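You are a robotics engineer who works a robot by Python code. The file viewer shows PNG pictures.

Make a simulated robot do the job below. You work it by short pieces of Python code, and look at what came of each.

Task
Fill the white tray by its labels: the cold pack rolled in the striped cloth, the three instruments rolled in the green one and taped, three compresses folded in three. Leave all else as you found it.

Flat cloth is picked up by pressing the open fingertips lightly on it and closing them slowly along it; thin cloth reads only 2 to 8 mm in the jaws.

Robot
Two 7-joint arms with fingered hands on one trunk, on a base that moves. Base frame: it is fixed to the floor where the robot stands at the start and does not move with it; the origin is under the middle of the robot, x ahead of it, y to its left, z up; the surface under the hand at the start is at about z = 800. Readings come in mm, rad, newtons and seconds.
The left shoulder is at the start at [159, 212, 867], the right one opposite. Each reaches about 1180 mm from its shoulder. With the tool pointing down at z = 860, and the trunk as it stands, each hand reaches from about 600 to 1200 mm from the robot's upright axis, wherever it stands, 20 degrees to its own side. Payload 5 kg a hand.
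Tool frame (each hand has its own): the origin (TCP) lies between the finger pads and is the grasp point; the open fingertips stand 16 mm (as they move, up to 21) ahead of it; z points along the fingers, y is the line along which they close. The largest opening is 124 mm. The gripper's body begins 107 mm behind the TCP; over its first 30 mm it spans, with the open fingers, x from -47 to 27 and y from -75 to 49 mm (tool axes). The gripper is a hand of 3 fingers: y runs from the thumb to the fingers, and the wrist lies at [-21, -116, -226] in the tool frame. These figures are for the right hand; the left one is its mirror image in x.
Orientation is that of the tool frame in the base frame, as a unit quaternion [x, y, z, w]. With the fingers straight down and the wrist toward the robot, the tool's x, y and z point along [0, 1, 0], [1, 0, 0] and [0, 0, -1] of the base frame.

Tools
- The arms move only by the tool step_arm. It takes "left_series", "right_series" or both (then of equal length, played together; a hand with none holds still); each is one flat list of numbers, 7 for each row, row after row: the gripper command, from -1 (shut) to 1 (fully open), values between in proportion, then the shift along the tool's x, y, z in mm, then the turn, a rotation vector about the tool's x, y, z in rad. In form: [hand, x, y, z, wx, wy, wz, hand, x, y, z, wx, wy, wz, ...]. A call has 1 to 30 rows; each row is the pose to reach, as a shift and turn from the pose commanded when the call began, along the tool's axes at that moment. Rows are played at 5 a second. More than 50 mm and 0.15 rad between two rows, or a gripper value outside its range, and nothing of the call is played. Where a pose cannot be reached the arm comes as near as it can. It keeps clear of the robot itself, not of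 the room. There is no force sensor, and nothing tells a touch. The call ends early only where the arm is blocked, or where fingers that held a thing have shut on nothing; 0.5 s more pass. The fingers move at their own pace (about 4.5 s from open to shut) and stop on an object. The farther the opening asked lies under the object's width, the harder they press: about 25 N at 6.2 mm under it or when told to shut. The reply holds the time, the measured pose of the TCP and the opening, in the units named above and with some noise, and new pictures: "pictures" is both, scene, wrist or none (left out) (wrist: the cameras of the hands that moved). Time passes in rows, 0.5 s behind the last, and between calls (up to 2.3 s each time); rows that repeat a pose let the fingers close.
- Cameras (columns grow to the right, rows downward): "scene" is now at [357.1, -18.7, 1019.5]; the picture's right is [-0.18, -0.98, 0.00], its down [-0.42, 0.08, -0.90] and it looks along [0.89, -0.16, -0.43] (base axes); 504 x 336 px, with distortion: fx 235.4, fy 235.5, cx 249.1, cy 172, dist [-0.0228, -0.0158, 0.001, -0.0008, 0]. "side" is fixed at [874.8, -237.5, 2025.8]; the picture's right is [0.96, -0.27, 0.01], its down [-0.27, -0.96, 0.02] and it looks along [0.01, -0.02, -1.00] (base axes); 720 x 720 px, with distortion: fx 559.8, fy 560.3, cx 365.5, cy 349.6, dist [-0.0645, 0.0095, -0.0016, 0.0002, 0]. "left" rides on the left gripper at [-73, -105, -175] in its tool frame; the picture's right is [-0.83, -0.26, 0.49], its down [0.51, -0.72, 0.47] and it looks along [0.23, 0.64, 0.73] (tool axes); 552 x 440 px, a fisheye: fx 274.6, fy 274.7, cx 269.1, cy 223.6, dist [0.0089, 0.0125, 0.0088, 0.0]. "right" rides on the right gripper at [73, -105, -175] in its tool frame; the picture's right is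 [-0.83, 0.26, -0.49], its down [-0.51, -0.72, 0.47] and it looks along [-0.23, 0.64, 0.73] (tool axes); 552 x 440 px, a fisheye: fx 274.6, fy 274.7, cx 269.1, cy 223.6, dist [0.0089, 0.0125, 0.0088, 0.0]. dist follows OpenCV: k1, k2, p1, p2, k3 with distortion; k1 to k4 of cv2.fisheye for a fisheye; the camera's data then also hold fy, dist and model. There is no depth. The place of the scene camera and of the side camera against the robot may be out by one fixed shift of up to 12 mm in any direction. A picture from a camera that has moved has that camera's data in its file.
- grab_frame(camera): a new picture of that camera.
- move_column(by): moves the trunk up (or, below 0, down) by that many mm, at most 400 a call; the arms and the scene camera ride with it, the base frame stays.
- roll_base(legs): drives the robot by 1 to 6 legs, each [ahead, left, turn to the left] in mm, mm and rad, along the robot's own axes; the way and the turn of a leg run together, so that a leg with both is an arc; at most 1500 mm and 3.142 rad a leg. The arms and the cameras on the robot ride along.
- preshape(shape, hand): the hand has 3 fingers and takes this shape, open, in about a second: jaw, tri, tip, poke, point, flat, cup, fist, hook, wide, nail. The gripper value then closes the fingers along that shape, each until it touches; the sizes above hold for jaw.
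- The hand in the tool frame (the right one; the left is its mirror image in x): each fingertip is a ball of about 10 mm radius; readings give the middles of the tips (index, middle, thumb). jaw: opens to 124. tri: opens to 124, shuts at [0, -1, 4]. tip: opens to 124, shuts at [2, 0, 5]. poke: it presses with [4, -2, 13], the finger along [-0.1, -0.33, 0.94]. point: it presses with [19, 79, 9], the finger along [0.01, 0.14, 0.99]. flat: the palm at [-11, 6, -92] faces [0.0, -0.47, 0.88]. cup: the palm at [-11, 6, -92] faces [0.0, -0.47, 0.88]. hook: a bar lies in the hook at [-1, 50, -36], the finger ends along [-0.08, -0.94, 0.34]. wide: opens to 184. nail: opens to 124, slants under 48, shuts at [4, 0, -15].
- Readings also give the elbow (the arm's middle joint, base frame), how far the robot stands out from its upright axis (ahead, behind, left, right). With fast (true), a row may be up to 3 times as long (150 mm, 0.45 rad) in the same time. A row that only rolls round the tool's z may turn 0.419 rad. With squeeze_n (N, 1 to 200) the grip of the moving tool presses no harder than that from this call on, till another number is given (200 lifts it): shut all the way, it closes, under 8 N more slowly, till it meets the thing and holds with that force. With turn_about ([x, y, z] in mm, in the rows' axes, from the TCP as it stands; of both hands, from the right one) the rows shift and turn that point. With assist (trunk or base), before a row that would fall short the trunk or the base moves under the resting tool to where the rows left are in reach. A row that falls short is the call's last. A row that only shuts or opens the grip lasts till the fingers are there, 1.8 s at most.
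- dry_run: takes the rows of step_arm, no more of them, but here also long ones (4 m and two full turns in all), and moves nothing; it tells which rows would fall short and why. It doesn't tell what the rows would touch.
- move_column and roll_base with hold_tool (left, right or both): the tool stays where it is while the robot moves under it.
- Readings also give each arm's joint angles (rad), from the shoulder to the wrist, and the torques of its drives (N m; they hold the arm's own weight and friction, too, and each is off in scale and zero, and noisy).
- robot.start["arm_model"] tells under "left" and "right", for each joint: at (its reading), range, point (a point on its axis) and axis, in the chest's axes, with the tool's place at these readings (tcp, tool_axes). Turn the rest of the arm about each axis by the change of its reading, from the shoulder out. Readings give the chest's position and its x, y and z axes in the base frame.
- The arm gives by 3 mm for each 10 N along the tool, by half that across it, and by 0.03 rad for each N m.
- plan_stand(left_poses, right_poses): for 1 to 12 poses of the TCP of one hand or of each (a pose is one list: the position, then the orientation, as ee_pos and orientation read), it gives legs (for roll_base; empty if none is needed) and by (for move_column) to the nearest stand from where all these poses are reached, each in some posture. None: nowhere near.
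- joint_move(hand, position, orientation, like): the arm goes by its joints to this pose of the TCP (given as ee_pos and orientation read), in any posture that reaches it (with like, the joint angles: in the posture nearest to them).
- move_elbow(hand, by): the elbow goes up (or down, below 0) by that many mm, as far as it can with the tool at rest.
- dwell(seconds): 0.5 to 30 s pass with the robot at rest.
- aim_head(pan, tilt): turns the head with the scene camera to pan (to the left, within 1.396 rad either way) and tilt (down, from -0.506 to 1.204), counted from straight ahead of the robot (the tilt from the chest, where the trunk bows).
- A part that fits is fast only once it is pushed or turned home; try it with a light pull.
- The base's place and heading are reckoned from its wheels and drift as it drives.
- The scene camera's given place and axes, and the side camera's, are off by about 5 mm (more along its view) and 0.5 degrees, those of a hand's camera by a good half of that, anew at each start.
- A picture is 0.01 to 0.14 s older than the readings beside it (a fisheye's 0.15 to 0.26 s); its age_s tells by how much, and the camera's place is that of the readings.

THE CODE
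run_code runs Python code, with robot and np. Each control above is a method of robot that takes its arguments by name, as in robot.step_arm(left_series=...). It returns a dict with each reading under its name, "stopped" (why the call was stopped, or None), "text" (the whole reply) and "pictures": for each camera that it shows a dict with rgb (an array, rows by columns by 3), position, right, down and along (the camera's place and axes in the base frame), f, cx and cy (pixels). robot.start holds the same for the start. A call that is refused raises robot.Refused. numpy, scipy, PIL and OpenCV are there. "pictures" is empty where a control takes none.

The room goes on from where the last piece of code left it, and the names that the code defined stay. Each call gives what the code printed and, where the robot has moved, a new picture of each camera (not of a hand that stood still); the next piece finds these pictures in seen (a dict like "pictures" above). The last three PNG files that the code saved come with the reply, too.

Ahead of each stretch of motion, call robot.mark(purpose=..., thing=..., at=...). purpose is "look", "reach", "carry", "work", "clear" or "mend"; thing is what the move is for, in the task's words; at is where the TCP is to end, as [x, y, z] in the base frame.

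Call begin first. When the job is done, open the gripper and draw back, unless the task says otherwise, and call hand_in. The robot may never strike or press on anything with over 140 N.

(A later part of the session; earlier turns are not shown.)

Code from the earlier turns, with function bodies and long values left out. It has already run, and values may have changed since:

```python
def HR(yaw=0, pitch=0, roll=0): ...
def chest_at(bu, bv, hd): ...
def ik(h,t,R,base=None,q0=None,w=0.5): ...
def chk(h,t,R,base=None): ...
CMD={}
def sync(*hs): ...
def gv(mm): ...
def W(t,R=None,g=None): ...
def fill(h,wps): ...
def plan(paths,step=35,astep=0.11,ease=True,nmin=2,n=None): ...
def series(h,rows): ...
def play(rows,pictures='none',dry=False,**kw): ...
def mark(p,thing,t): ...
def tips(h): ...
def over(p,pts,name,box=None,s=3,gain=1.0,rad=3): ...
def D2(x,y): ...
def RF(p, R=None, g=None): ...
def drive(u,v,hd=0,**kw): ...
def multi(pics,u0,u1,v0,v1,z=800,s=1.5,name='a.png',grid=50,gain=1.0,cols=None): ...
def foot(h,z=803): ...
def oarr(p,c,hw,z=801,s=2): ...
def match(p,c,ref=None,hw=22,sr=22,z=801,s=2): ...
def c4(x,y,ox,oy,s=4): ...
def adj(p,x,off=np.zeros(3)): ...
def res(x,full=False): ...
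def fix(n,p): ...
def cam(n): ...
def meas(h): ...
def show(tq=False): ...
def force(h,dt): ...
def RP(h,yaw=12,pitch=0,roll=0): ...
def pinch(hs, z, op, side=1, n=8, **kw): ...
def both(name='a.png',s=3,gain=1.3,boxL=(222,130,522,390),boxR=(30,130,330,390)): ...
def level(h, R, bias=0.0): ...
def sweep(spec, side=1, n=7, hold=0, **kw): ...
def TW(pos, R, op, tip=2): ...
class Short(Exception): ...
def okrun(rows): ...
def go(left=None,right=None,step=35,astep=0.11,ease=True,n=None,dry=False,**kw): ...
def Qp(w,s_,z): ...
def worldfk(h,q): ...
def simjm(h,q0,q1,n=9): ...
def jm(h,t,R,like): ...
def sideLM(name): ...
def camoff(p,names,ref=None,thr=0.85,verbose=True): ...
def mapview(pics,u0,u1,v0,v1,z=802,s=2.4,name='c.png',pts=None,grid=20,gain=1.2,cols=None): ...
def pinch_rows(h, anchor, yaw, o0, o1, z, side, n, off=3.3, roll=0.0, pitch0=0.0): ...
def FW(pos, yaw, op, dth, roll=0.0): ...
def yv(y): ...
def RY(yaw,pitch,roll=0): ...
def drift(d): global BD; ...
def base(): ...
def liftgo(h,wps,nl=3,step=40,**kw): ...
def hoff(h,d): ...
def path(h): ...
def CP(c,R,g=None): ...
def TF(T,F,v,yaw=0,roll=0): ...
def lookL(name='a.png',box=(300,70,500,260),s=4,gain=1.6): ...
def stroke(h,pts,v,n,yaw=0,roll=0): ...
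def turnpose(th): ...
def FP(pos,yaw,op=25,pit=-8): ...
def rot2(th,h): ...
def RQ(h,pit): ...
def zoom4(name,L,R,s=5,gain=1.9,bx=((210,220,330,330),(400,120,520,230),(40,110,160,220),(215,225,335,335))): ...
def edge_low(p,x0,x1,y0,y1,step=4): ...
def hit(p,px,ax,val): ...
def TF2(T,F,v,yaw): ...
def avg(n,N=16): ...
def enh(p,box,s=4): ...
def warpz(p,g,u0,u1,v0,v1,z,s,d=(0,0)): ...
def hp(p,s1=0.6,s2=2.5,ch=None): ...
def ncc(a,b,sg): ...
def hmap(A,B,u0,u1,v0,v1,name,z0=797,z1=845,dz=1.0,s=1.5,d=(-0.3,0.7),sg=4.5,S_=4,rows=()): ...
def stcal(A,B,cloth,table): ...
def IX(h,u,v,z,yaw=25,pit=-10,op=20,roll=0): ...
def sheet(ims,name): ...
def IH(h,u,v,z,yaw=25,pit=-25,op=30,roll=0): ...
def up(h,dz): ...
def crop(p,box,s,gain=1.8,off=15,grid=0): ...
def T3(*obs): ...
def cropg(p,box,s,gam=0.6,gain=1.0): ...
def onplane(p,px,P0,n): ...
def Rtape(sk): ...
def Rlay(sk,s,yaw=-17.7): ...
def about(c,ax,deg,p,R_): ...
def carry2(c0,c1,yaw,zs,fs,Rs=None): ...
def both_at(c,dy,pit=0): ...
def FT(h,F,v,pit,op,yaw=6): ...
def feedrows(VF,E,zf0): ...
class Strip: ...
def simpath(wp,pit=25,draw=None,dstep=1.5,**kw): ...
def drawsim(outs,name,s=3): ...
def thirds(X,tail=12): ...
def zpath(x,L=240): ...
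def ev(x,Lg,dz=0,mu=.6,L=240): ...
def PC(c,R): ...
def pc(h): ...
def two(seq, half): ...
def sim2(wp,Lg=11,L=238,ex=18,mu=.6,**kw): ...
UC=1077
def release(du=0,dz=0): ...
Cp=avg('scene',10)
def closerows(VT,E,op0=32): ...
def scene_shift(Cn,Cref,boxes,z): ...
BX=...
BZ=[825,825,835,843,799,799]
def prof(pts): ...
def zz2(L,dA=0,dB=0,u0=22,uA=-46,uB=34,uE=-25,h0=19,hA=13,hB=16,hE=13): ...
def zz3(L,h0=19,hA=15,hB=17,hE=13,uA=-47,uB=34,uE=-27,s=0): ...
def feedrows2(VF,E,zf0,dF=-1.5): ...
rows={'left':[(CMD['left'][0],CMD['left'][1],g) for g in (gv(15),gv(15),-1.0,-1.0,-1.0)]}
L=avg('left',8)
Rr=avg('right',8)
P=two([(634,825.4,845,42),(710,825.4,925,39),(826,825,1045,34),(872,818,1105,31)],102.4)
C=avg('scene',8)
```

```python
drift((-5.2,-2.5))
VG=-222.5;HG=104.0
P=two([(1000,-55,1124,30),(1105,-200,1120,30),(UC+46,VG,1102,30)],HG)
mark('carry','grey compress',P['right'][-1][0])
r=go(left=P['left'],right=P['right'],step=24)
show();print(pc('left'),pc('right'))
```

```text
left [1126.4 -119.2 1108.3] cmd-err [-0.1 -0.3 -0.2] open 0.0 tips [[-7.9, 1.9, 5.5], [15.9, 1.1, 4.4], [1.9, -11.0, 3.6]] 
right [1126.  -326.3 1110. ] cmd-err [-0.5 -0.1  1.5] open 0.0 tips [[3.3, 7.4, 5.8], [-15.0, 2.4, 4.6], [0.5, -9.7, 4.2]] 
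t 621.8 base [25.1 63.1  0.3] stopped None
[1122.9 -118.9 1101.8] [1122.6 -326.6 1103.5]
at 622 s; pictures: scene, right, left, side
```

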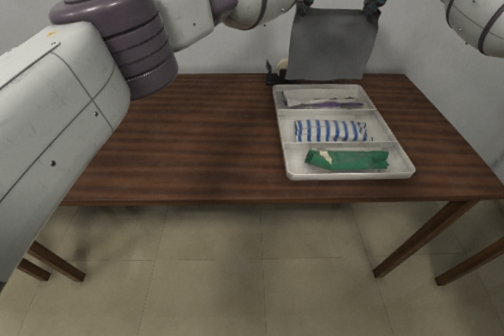

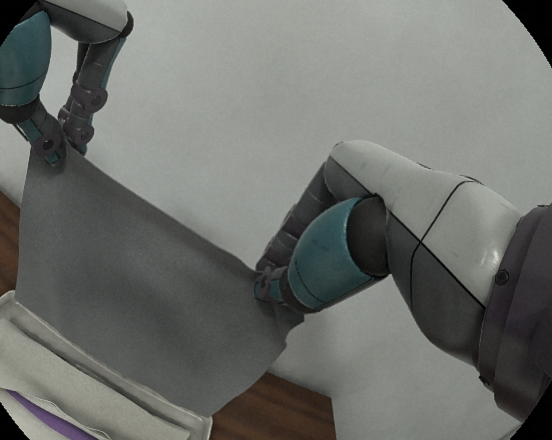

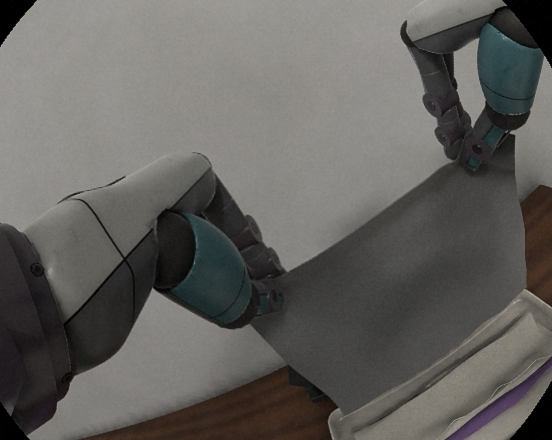

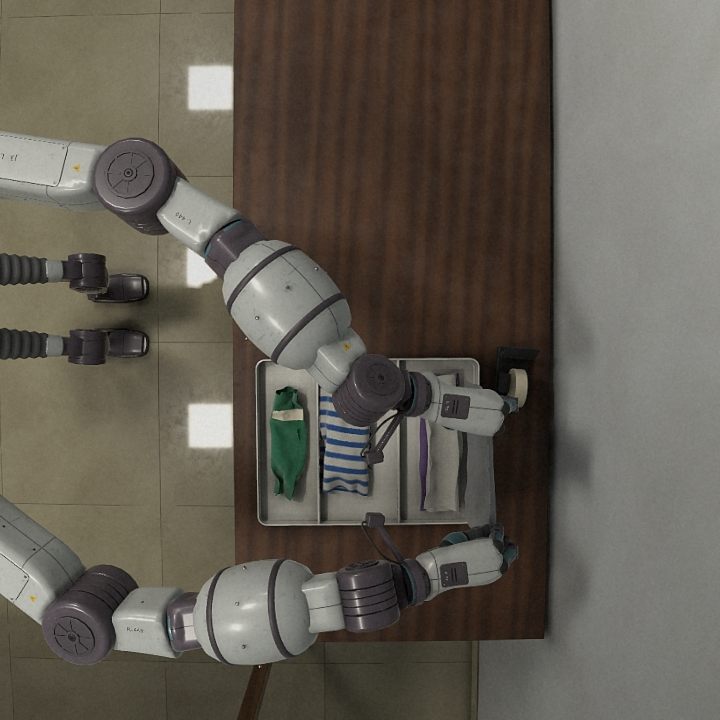

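```python
L=avg('left',6);Rr=avg('right',6);C=avg('scene',8);S=avg('side',6)
sheet([crop(C,(260,0,390,125),5,1.5,5,10),crop(S,(440,350,540,540),4,1.7,5,10)],'c.png')
mapview([L,Rr,S],1000,1200,-440,-20,z=835,s=1.3,name='a.png',cols=2)
```

```text
at 623 s; pictures: c.png, a.png
```

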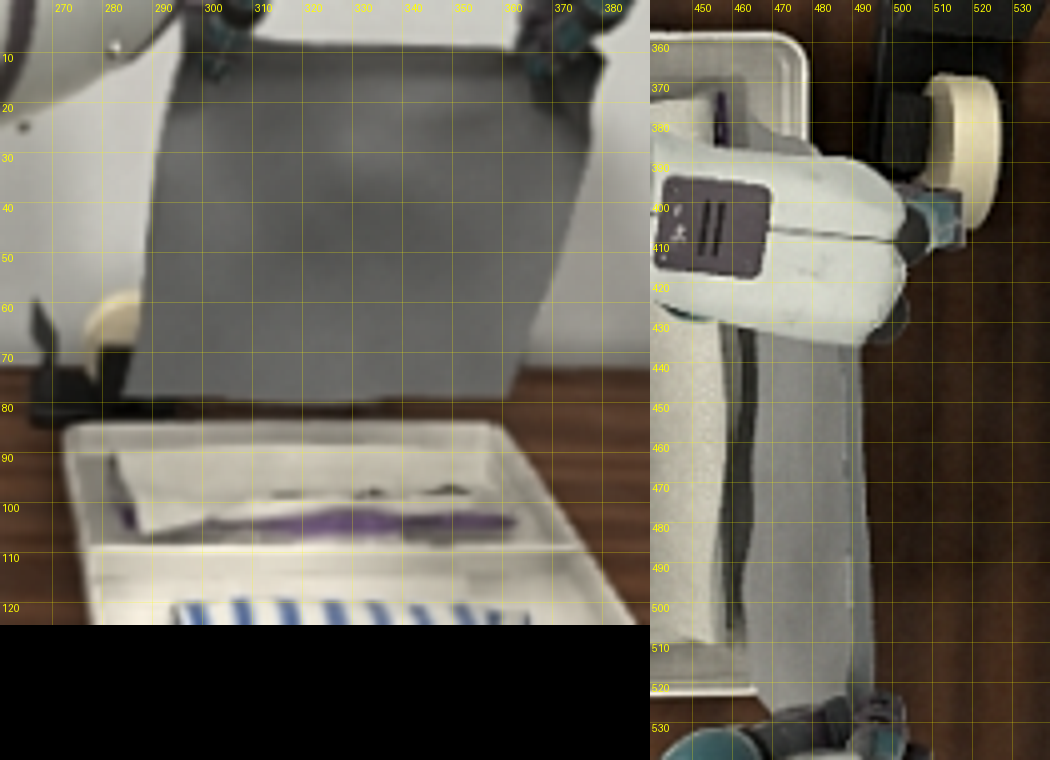

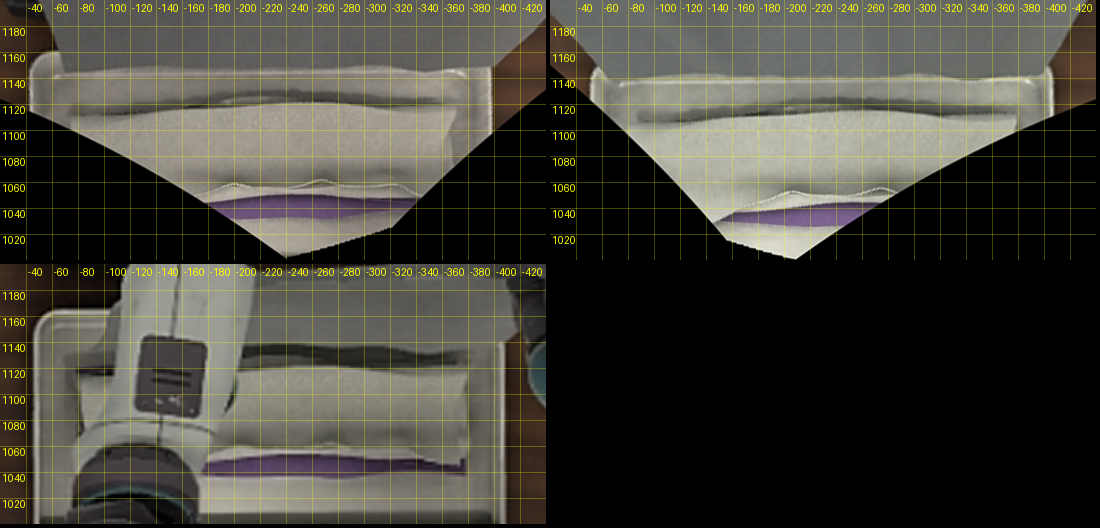

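```python
print('left corner',T3((C,(283.7,78.7)),(S,(464,376))))
print('right corner',T3((C,(361,79)),(S,(465,521))))
for px in[(295,79),(308,79.5),(322,80),(336,79),(348,78.5)]: print(np.round(hit(C,px,0,1131)))
print('white far crest');
for px in[(290,89.2),(305,89),(322,88.6),(340,88.8),(352,89)]: print(np.round(hit(C,px,0,1111)))
print('white near');
for px in[(305,99),(325,99),(342,99)]: print(np.round(hit(C,px,0,1058)))
F2=prof([(-46,0),(-38,11),(-31,15),(-27,25),(-20,28),(-8,26),(4,26),(18,33),(30,36),(38,32),(44,18),(52,0)])
def zz4(L,h0,hA,hB,hE,uA,uB,uE,s=0):
    return [(50+s,L+h0+27,30),(52+s,L+h0+9,30),(44+s,L+h0+0,30),(26+s,L+h0-4,30),(7+s,L+h0-15,30),(uA+6,L-58+hA,30),(uA,L-68+hA,30),(uA+6,L-77+hA,30),(uB-6,L-150+hB,30),(uB,L-159+hB,30),(uB-5,L-170+hB,31),(uE+17,38+hE,34),(uE,28+hE,36)]
outs=[]
for kw in(dict(h0=35,hA=27,hB=32,hE=27,uA=-44,uB=38,uE=-18),dict(h0=36,hA=27,hB=31,hE=27,uA=-44,uB=38,uE=-18,s=-3),dict(h0=36,hA=29,hB=32,hE=27,uA=-42,uB=40,uE=-16,s=-3)):
    o=sim2(zz4(234,**kw),14,L=234,floor=F2);print(kw,thirds(o[-1],18));outs.append(o)
drawsim(outs,'a.png',2.2)
```

```text
left corner (array([1124.7,  -85.1,  873.1]), [[-0.5, -0.0], [-0.1, 0.9]])
right corner (array([1130. , -389.4,  871.9]), [[0.3, -0.0], [0.2, -0.6]])
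[1131. -132.  869.]
[1131. -182.  867.]
[1131. -237.  865.]
[1131. -291.  870.]
[1131. -337.  873.]
white far crest
[1111. -114.  837.]
[1111. -172.  838.]
[1111. -239.  840.]
[1111. -310.  840.]
[1111. -357.  840.]
white near
[1058. -166.  827.]
[1058. -242.  827.]
[1058. -306.  828.]
{'h0': 35, 'hA': 27, 'hB': 32, 'hE': 27, 'uA': -44, 'uB': 38, 'uE': -18} ('ends u', [-18.0, 29.0, -43.0, 41.0], 'len', [79.0, 82.0, 90.0], 'top', 55)
{'h0': 36, 'hA': 27, 'hB': 31, 'hE': 27, 'uA': -44, 'uB': 38, 'uE': -18, 's': -3} ('ends u', [-18.0, 28.0, -43.0, 38.0], 'len', [79.0, 79.0, 94.0], 'top', 55)
{'h0': 36, 'hA': 29, 'hB': 32, 'hE': 27, 'uA': -42, 'uB': 40, 'uE': -16, 's': -3} ('ends u', [-16.0, 31.0, -43.0, 38.0], 'len', [79.0, 82.0, 90.0], 'top', 55)
at 623 s; pictures: a.png
```

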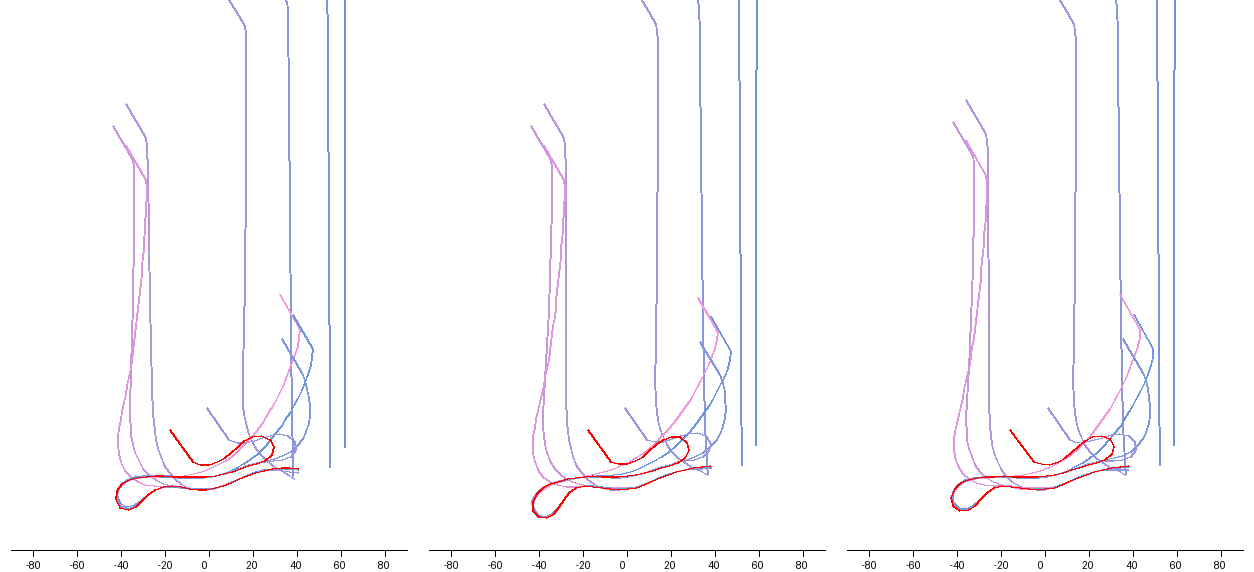

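```python
F2=prof([(-46,0),(-38,11),(-31,15),(-27,22),(-21,26),(-8,25),(4,25),(18,32),(30,36),(38,33),(44,20),(52,0)])
outs=[]
for kw in(dict(h0=35,hA=31,hB=33,hE=27,uA=-36,uB=44,uE=-17,s=5),dict(h0=35,hA=34,hB=34,hE=27,uA=-36,uB=44,uE=-18,s=5),dict(h0=35,hA=35,hB=35,hE=27,uA=-40,uB=44,uE=-18,s=4)):
    for Lg in(11,14):
        o=sim2(zz4(236,**kw),Lg,L=236,floor=F2);print(kw,Lg,thirds(o[-1],16))
    outs.append(o)
drawsim(outs,'a.png',2.2)
```

```text
{'h0': 35, 'hA': 31, 'hB': 33, 'hE': 27, 'uA': -36, 'uB': 44, 'uE': -17, 's': 5} 11 ('ends u', [-17.0, 36.0, -37.0, 43.0], 'len', [86.0, 79.0, 87.0], 'top', 55)
{'h0': 35, 'hA': 31, 'hB': 33, 'hE': 27, 'uA': -36, 'uB': 44, 'uE': -17, 's': 5} 14 ('ends u', [-17.0, 39.0, -33.0, 45.0], 'len', [89.0, 79.0, 83.0], 'top', 55)
{'h0': 35, 'hA': 34, 'hB': 34, 'hE': 27, 'uA': -36, 'uB': 44, 'uE': -18, 's': 5} 11 ('ends u', [-18.0, 36.0, -37.0, 43.0], 'len', [86.0, 79.0, 87.0], 'top', 55)
{'h0': 35, 'hA': 34, 'hB': 34, 'hE': 27, 'uA': -36, 'uB': 44, 'uE': -18, 's': 5} 14 ('ends u', [-18.0, 38.0, -33.0, 45.0], 'len', [89.0, 79.0, 83.0], 'top', 55)
{'h0': 35, 'hA': 35, 'hB': 35, 'hE': 27, 'uA': -40, 'uB': 44, 'uE': -18, 's': 4} 11 ('ends u', [-18.0, 36.0, -37.0, 43.0], 'len', [86.0, 79.0, 87.0], 'top', 55)
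{'h0': 35, 'hA': 35, 'hB': 35, 'hE': 27, 'uA': -40, 'uB': 44, 'uE': -18, 's': 4} 14 ('ends u', [-18.0, 40.0, -33.0, 44.0], 'len', [89.0, 79.0, 83.0], 'top', 55)
at 623 s; pictures: a.png
```

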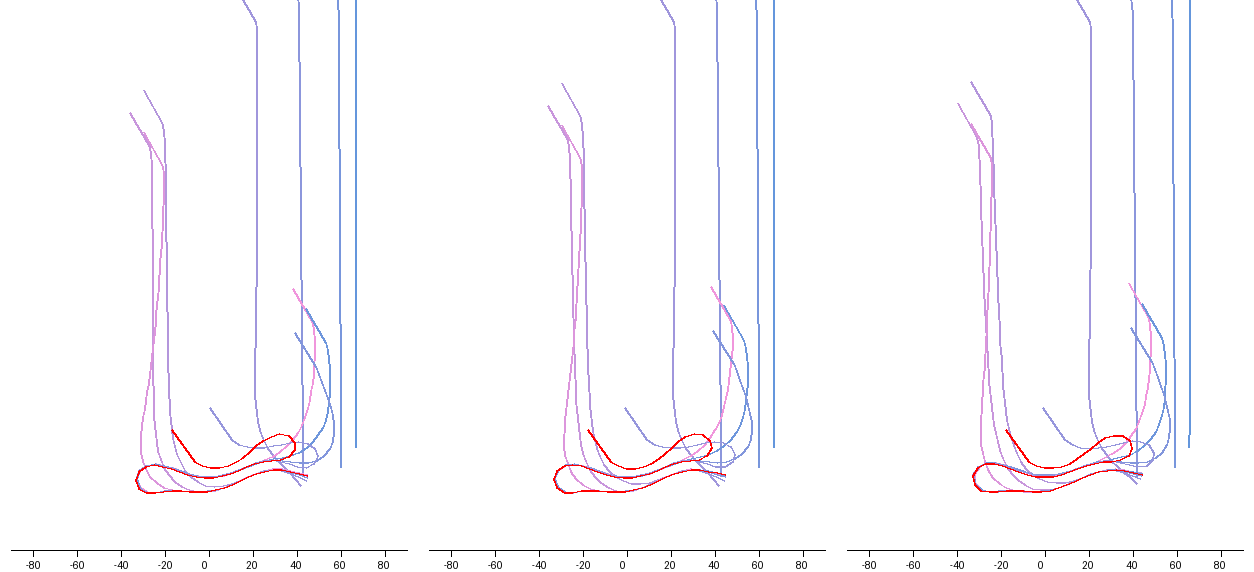

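```python
VG=-217.5
ZG=zz4(236,h0=35,hA=33,hB=33,hE=27,uA=-33,uB=45,uE=-18,s=6)
PZ=two([(UC+u,VG,803+z,p) for u,z,p in ZG[1:]],HG)
print(go(left=PZ['left'],right=PZ['right'],step=10,dry=True))
mark('work','fold the grey compress in three',PZ['right'][5][0])
r=go(left=PZ['left'][:6],right=PZ['right'][:6],step=10)
show();print(pc('left'),pc('right'))
L=avg('left',4);Rr=avg('right',4);C=avg('scene',6);S=avg('side',6)
mapview([S],1020,1170,-400,-60,z=838,s=3,name='a.png',cols=1,grid=10,gain=1.5)
```

```text
dry 37 every row is in reach
True
left [1046.9 -114.6 1010.2] cmd-err [-0.5 -0.7 -0.3] open 0.0 tips [[-10.2, 2.6, 5.2], [15.6, 1.0, 5.7], [1.1, -11.8, 4.4]] 
right [1047.5 -321.7 1011.5] cmd-err [-0.  -0.6  1. ] open 0.0 tips [[3.3, 7.4, 5.8], [-15.0, 2.4, 4.6], [0.5, -9.7, 4.2]] 
t 627.4 base [25.1 63.1  0.3] stopped None
[1043.5 -114.2 1003.7] [1044.  -322.1 1005. ]
at 627 s; pictures: scene, right, left, side, a.png
```

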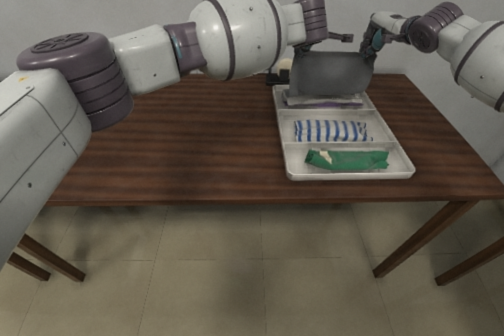

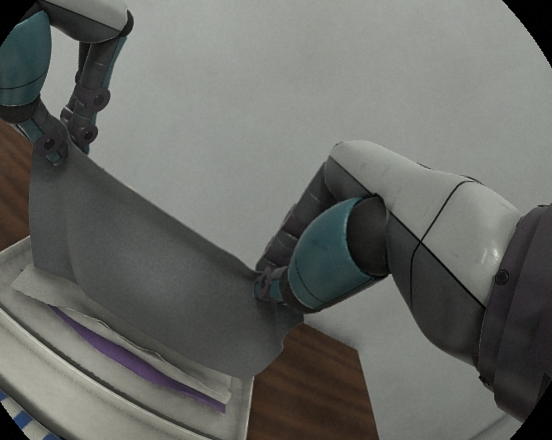

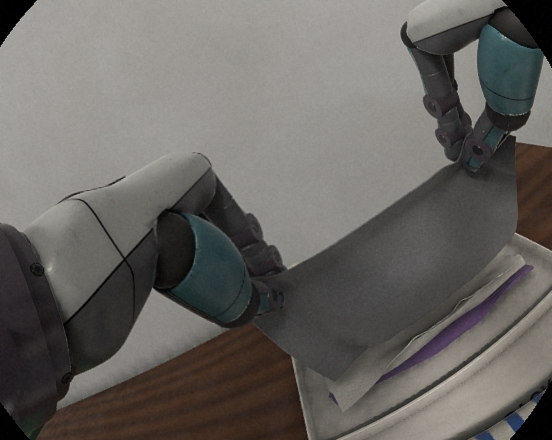

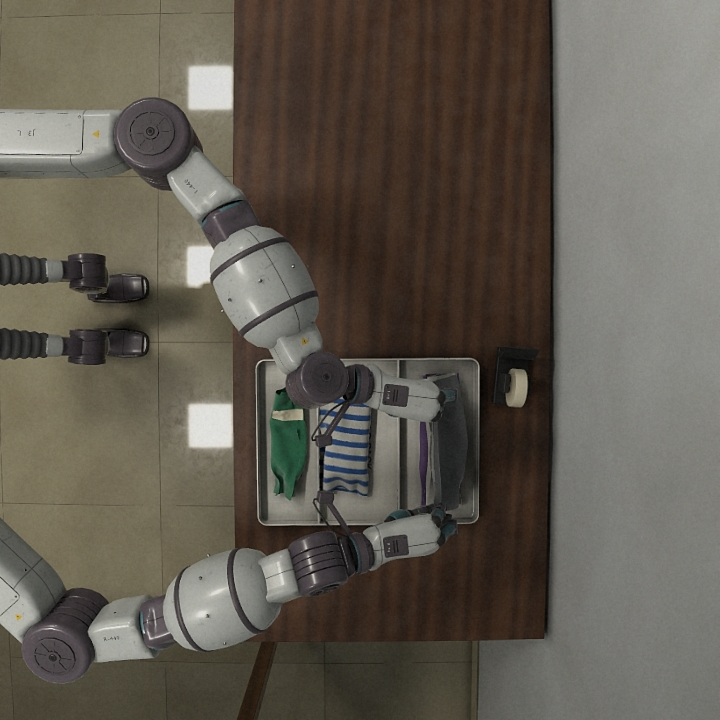

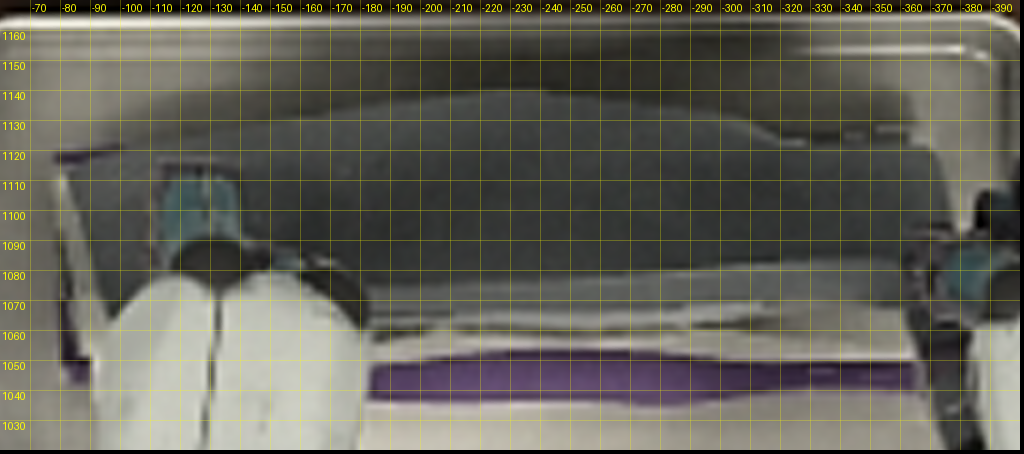

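```python
L=avg('left',12);Rr=avg('right',12);C=avg('scene',12)
sheet([crop(L,(240,130,552,430),3.2,2.6,35,0)],'a.png')
sheet([crop(Rr,(0,130,312,430),3.2,2.6,35,0)],'b.png')
sheet([crop(C,(270,35,390,120),8,2.2,35,0)],'c.png')
```

```text
at 627 s; pictures: a.png, b.png, c.png
```

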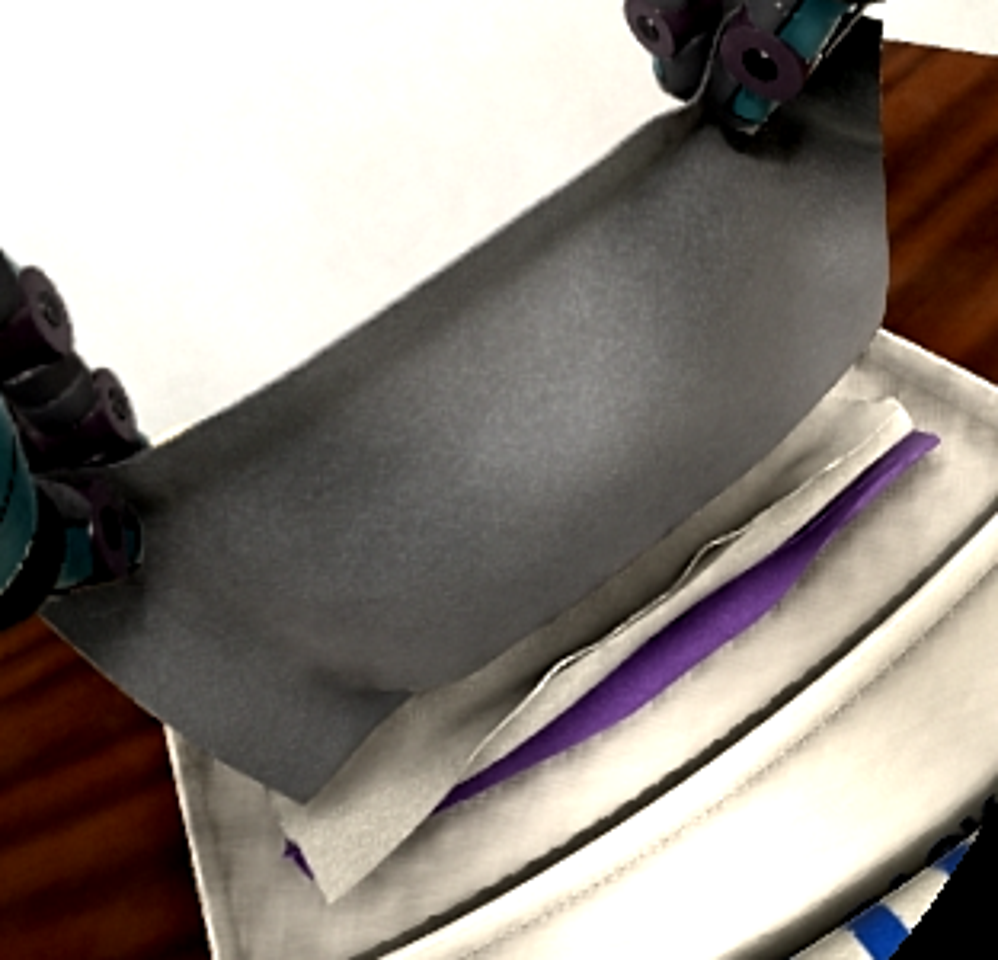

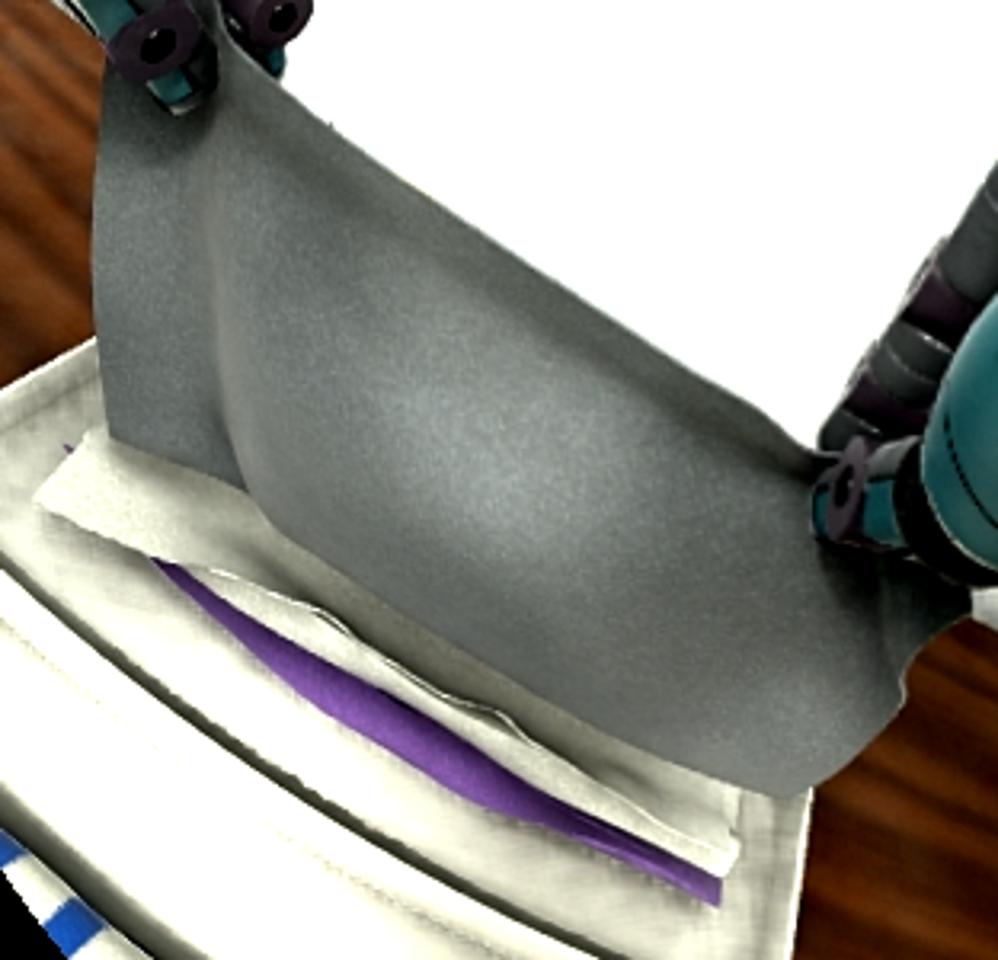

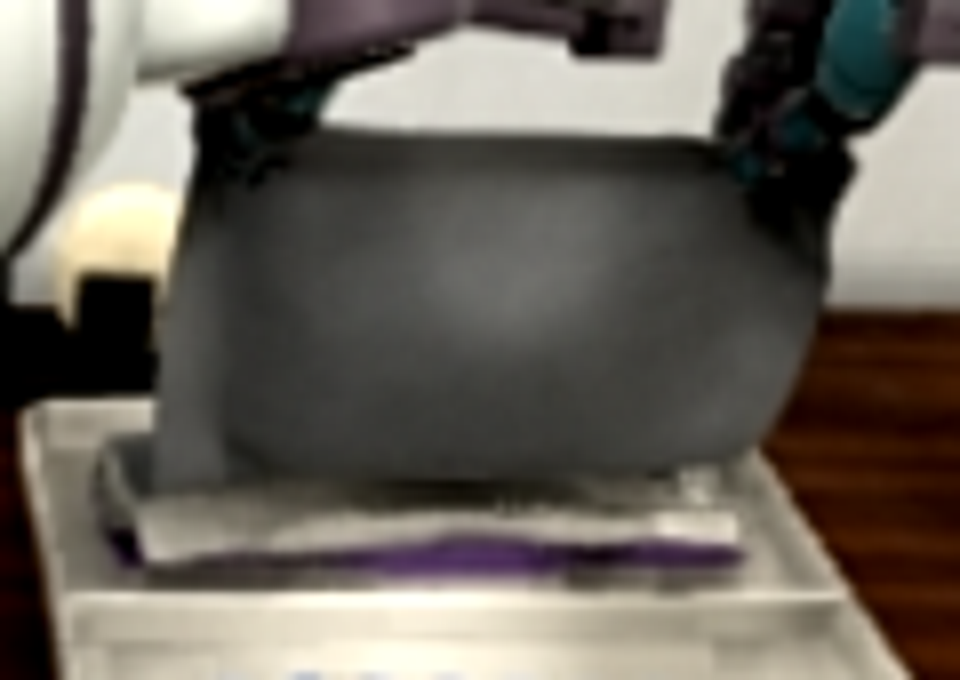

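```python
seq=[(-43,191,30),(-43,183,30),(-34,172,30),(43,119,30),(50,110,30)]
PZ=two([(UC+u,VG,803+z,p) for u,z,p in seq],HG)
mark('work','fold the grey compress in three',PZ['right'][-1][0])
r=go(left=PZ['left'],right=PZ['right'],step=10)
show();print(pc('left'),pc('right'))
L=avg('left',8);Rr=avg('right',8);C=avg('scene',6);S=avg('side',6)
mapview([S],1010,1170,-400,-60,z=836,s=3,name='a.png',cols=1,grid=10,gain=1.6)
sheet([crop(L,(220,130,552,440),1.6,2.2,25,0),crop(Rr,(0,130,332,440),1.6,2.2,25,0)],'b.png')
```

```text
left [1129.9 -114.7  919.2] cmd-err [-0.6 -0.8 -0.3] open 0.0 tips [[-10.2, 2.6, 5.2], [15.6, 1.0, 5.7], [1.1, -11.8, 4.4]] 
right [1130.6 -321.   921. ] cmd-err [0.1 0.1 1.5] open 0.0 tips [[3.3, 7.4, 5.8], [-15.0, 2.4, 4.6], [0.5, -9.7, 4.2]] 
t 631.1 base [25.1 63.1  0.3] stopped None
[1126.4 -114.3  912.7] [1127.1 -321.4  914.5]
at 631 s; pictures: scene, right, left, side, a.png, b.png
```

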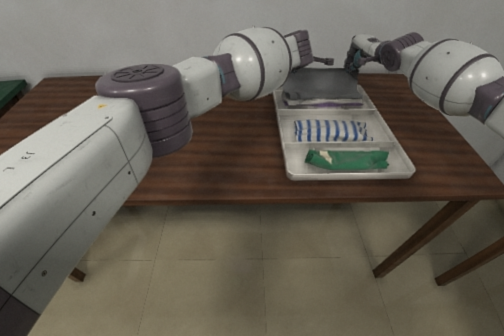

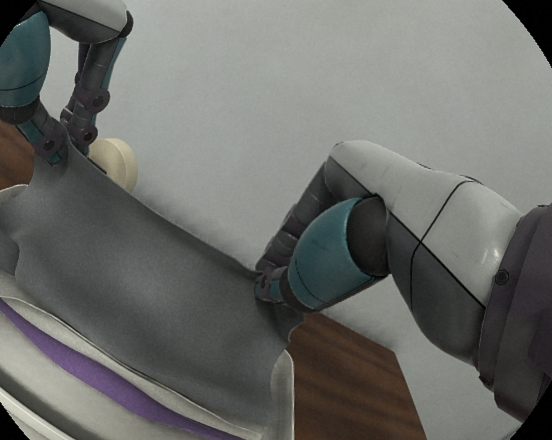

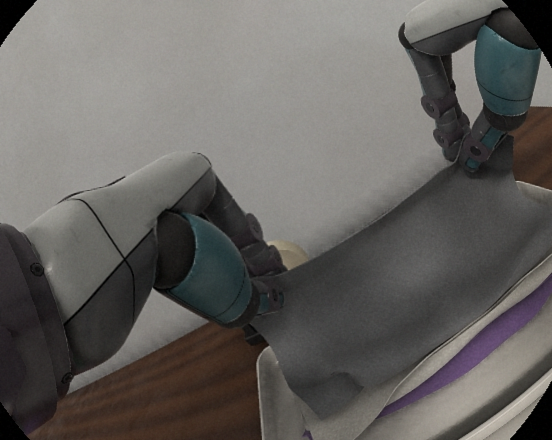

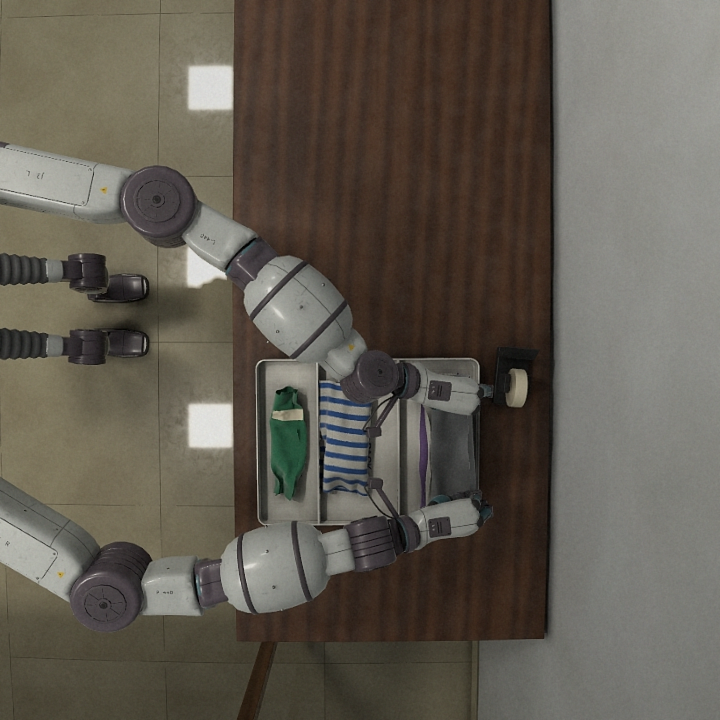

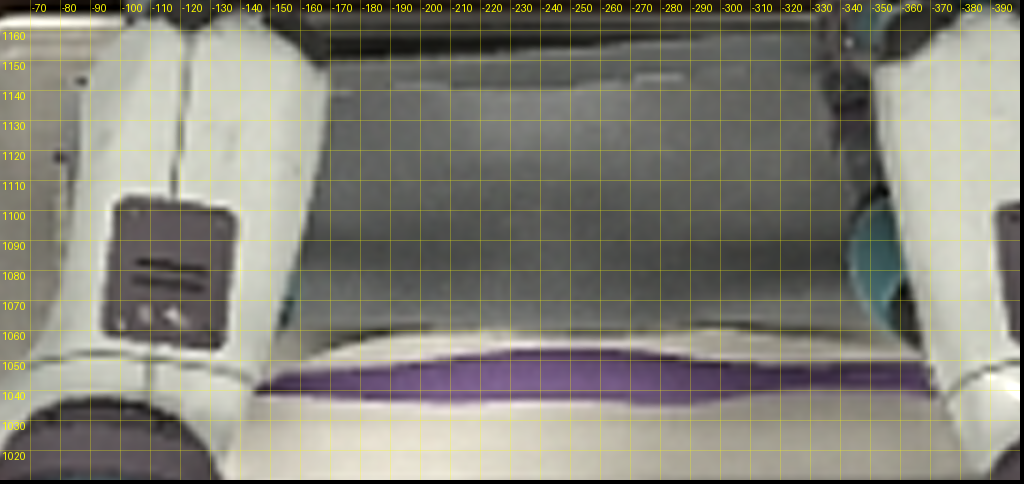

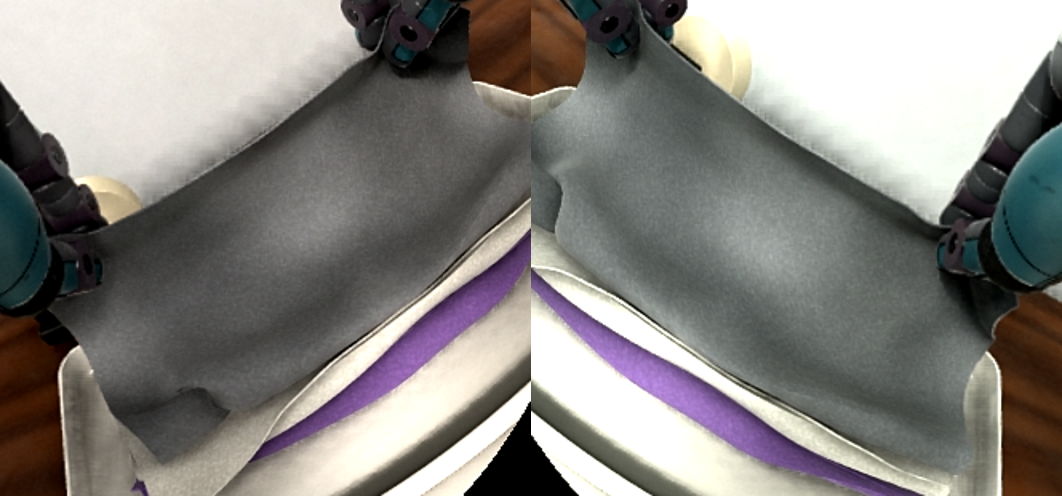

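```python
L=avg('left',14);Rr=avg('right',14);C=avg('scene',14)
sheet([crop(L,(250,310,420,440),6,2.8,35,10)],'a.png')
sheet([crop(Rr,(0,150,130,330),4,2.8,35,10),crop(C,(270,60,340,115),8,2.2,30,10)],'b.png')
mapview([L,Rr],1020,1160,-400,-60,z=834,s=3,name='c.png',cols=1,grid=10,gain=1.7)
```

```text
at 631 s; pictures: a.png, b.png, c.png
```

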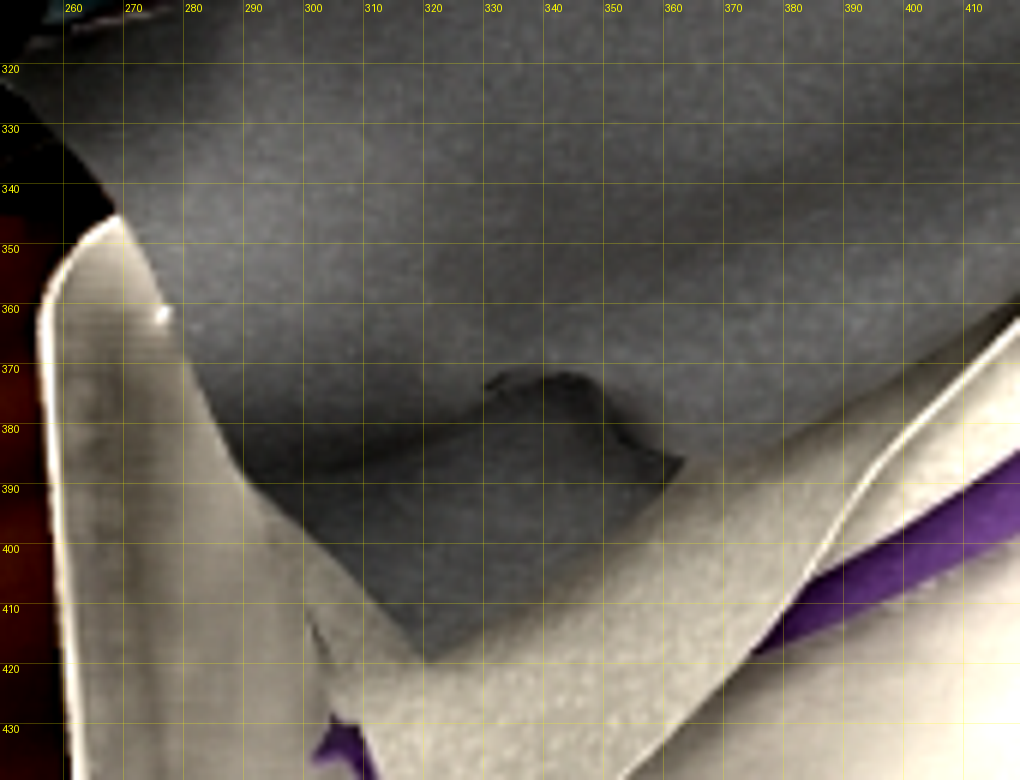

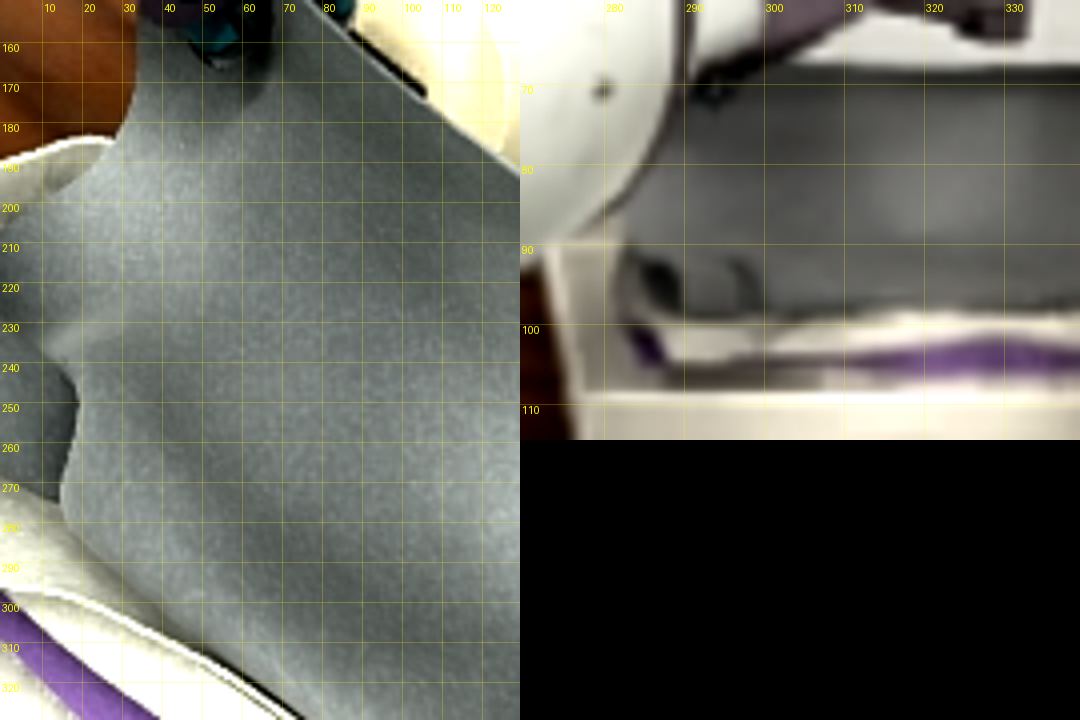

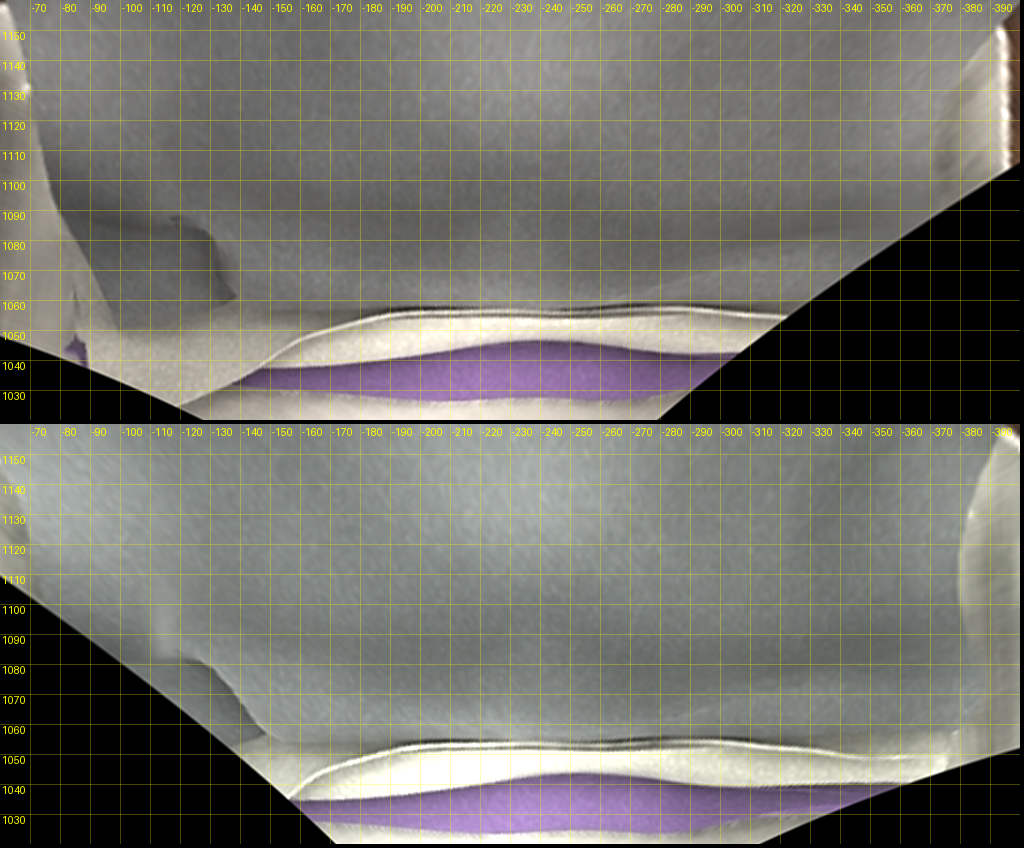

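```python
Rl=HR(-6,30);Rr_=HR(6,30)
wl=[PC([1137,VG+HG,923],Rl)];wr=[PC([1131,VG-HG+0.3,917],Rr_)]
mark('work','fold the grey compress in three',wl[-1][0])
r=go(left=wl,right=wr,step=6,n=4)
show();print(pc('left'),pc('right'))
L=avg('left',10);Rr=avg('right',10);C=avg('scene',10)
sheet([crop(L,(220,130,552,440),1.6,2.2,25,0),crop(Rr,(0,130,332,440),1.6,2.2,25,0)],'b.png')
sheet([crop(C,(270,55,380,115),9,2.2,30,10)],'a.png')
```

```text
left [1139.6 -114.7  929.6] cmd-err [-0.8 -0.8  0.1] open 0.0 tips [[-10.2, 2.6, 5.2], [15.6, 1.0, 5.7], [1.1, -11.8, 4.4]] 
right [1134.3 -320.8  924.5] cmd-err [-0.2  0.1  1. ] open 0.0 tips [[3.3, 7.4, 5.8], [-15.0, 2.4, 4.6], [0.5, -9.7, 4.2]] 
t 632.2 base [25.1 63.1  0.3] stopped None
[1136.2 -114.3  923.1] [1130.8 -321.2  918. ]
at 632 s; pictures: scene, right, left, side, b.png, a.png
```

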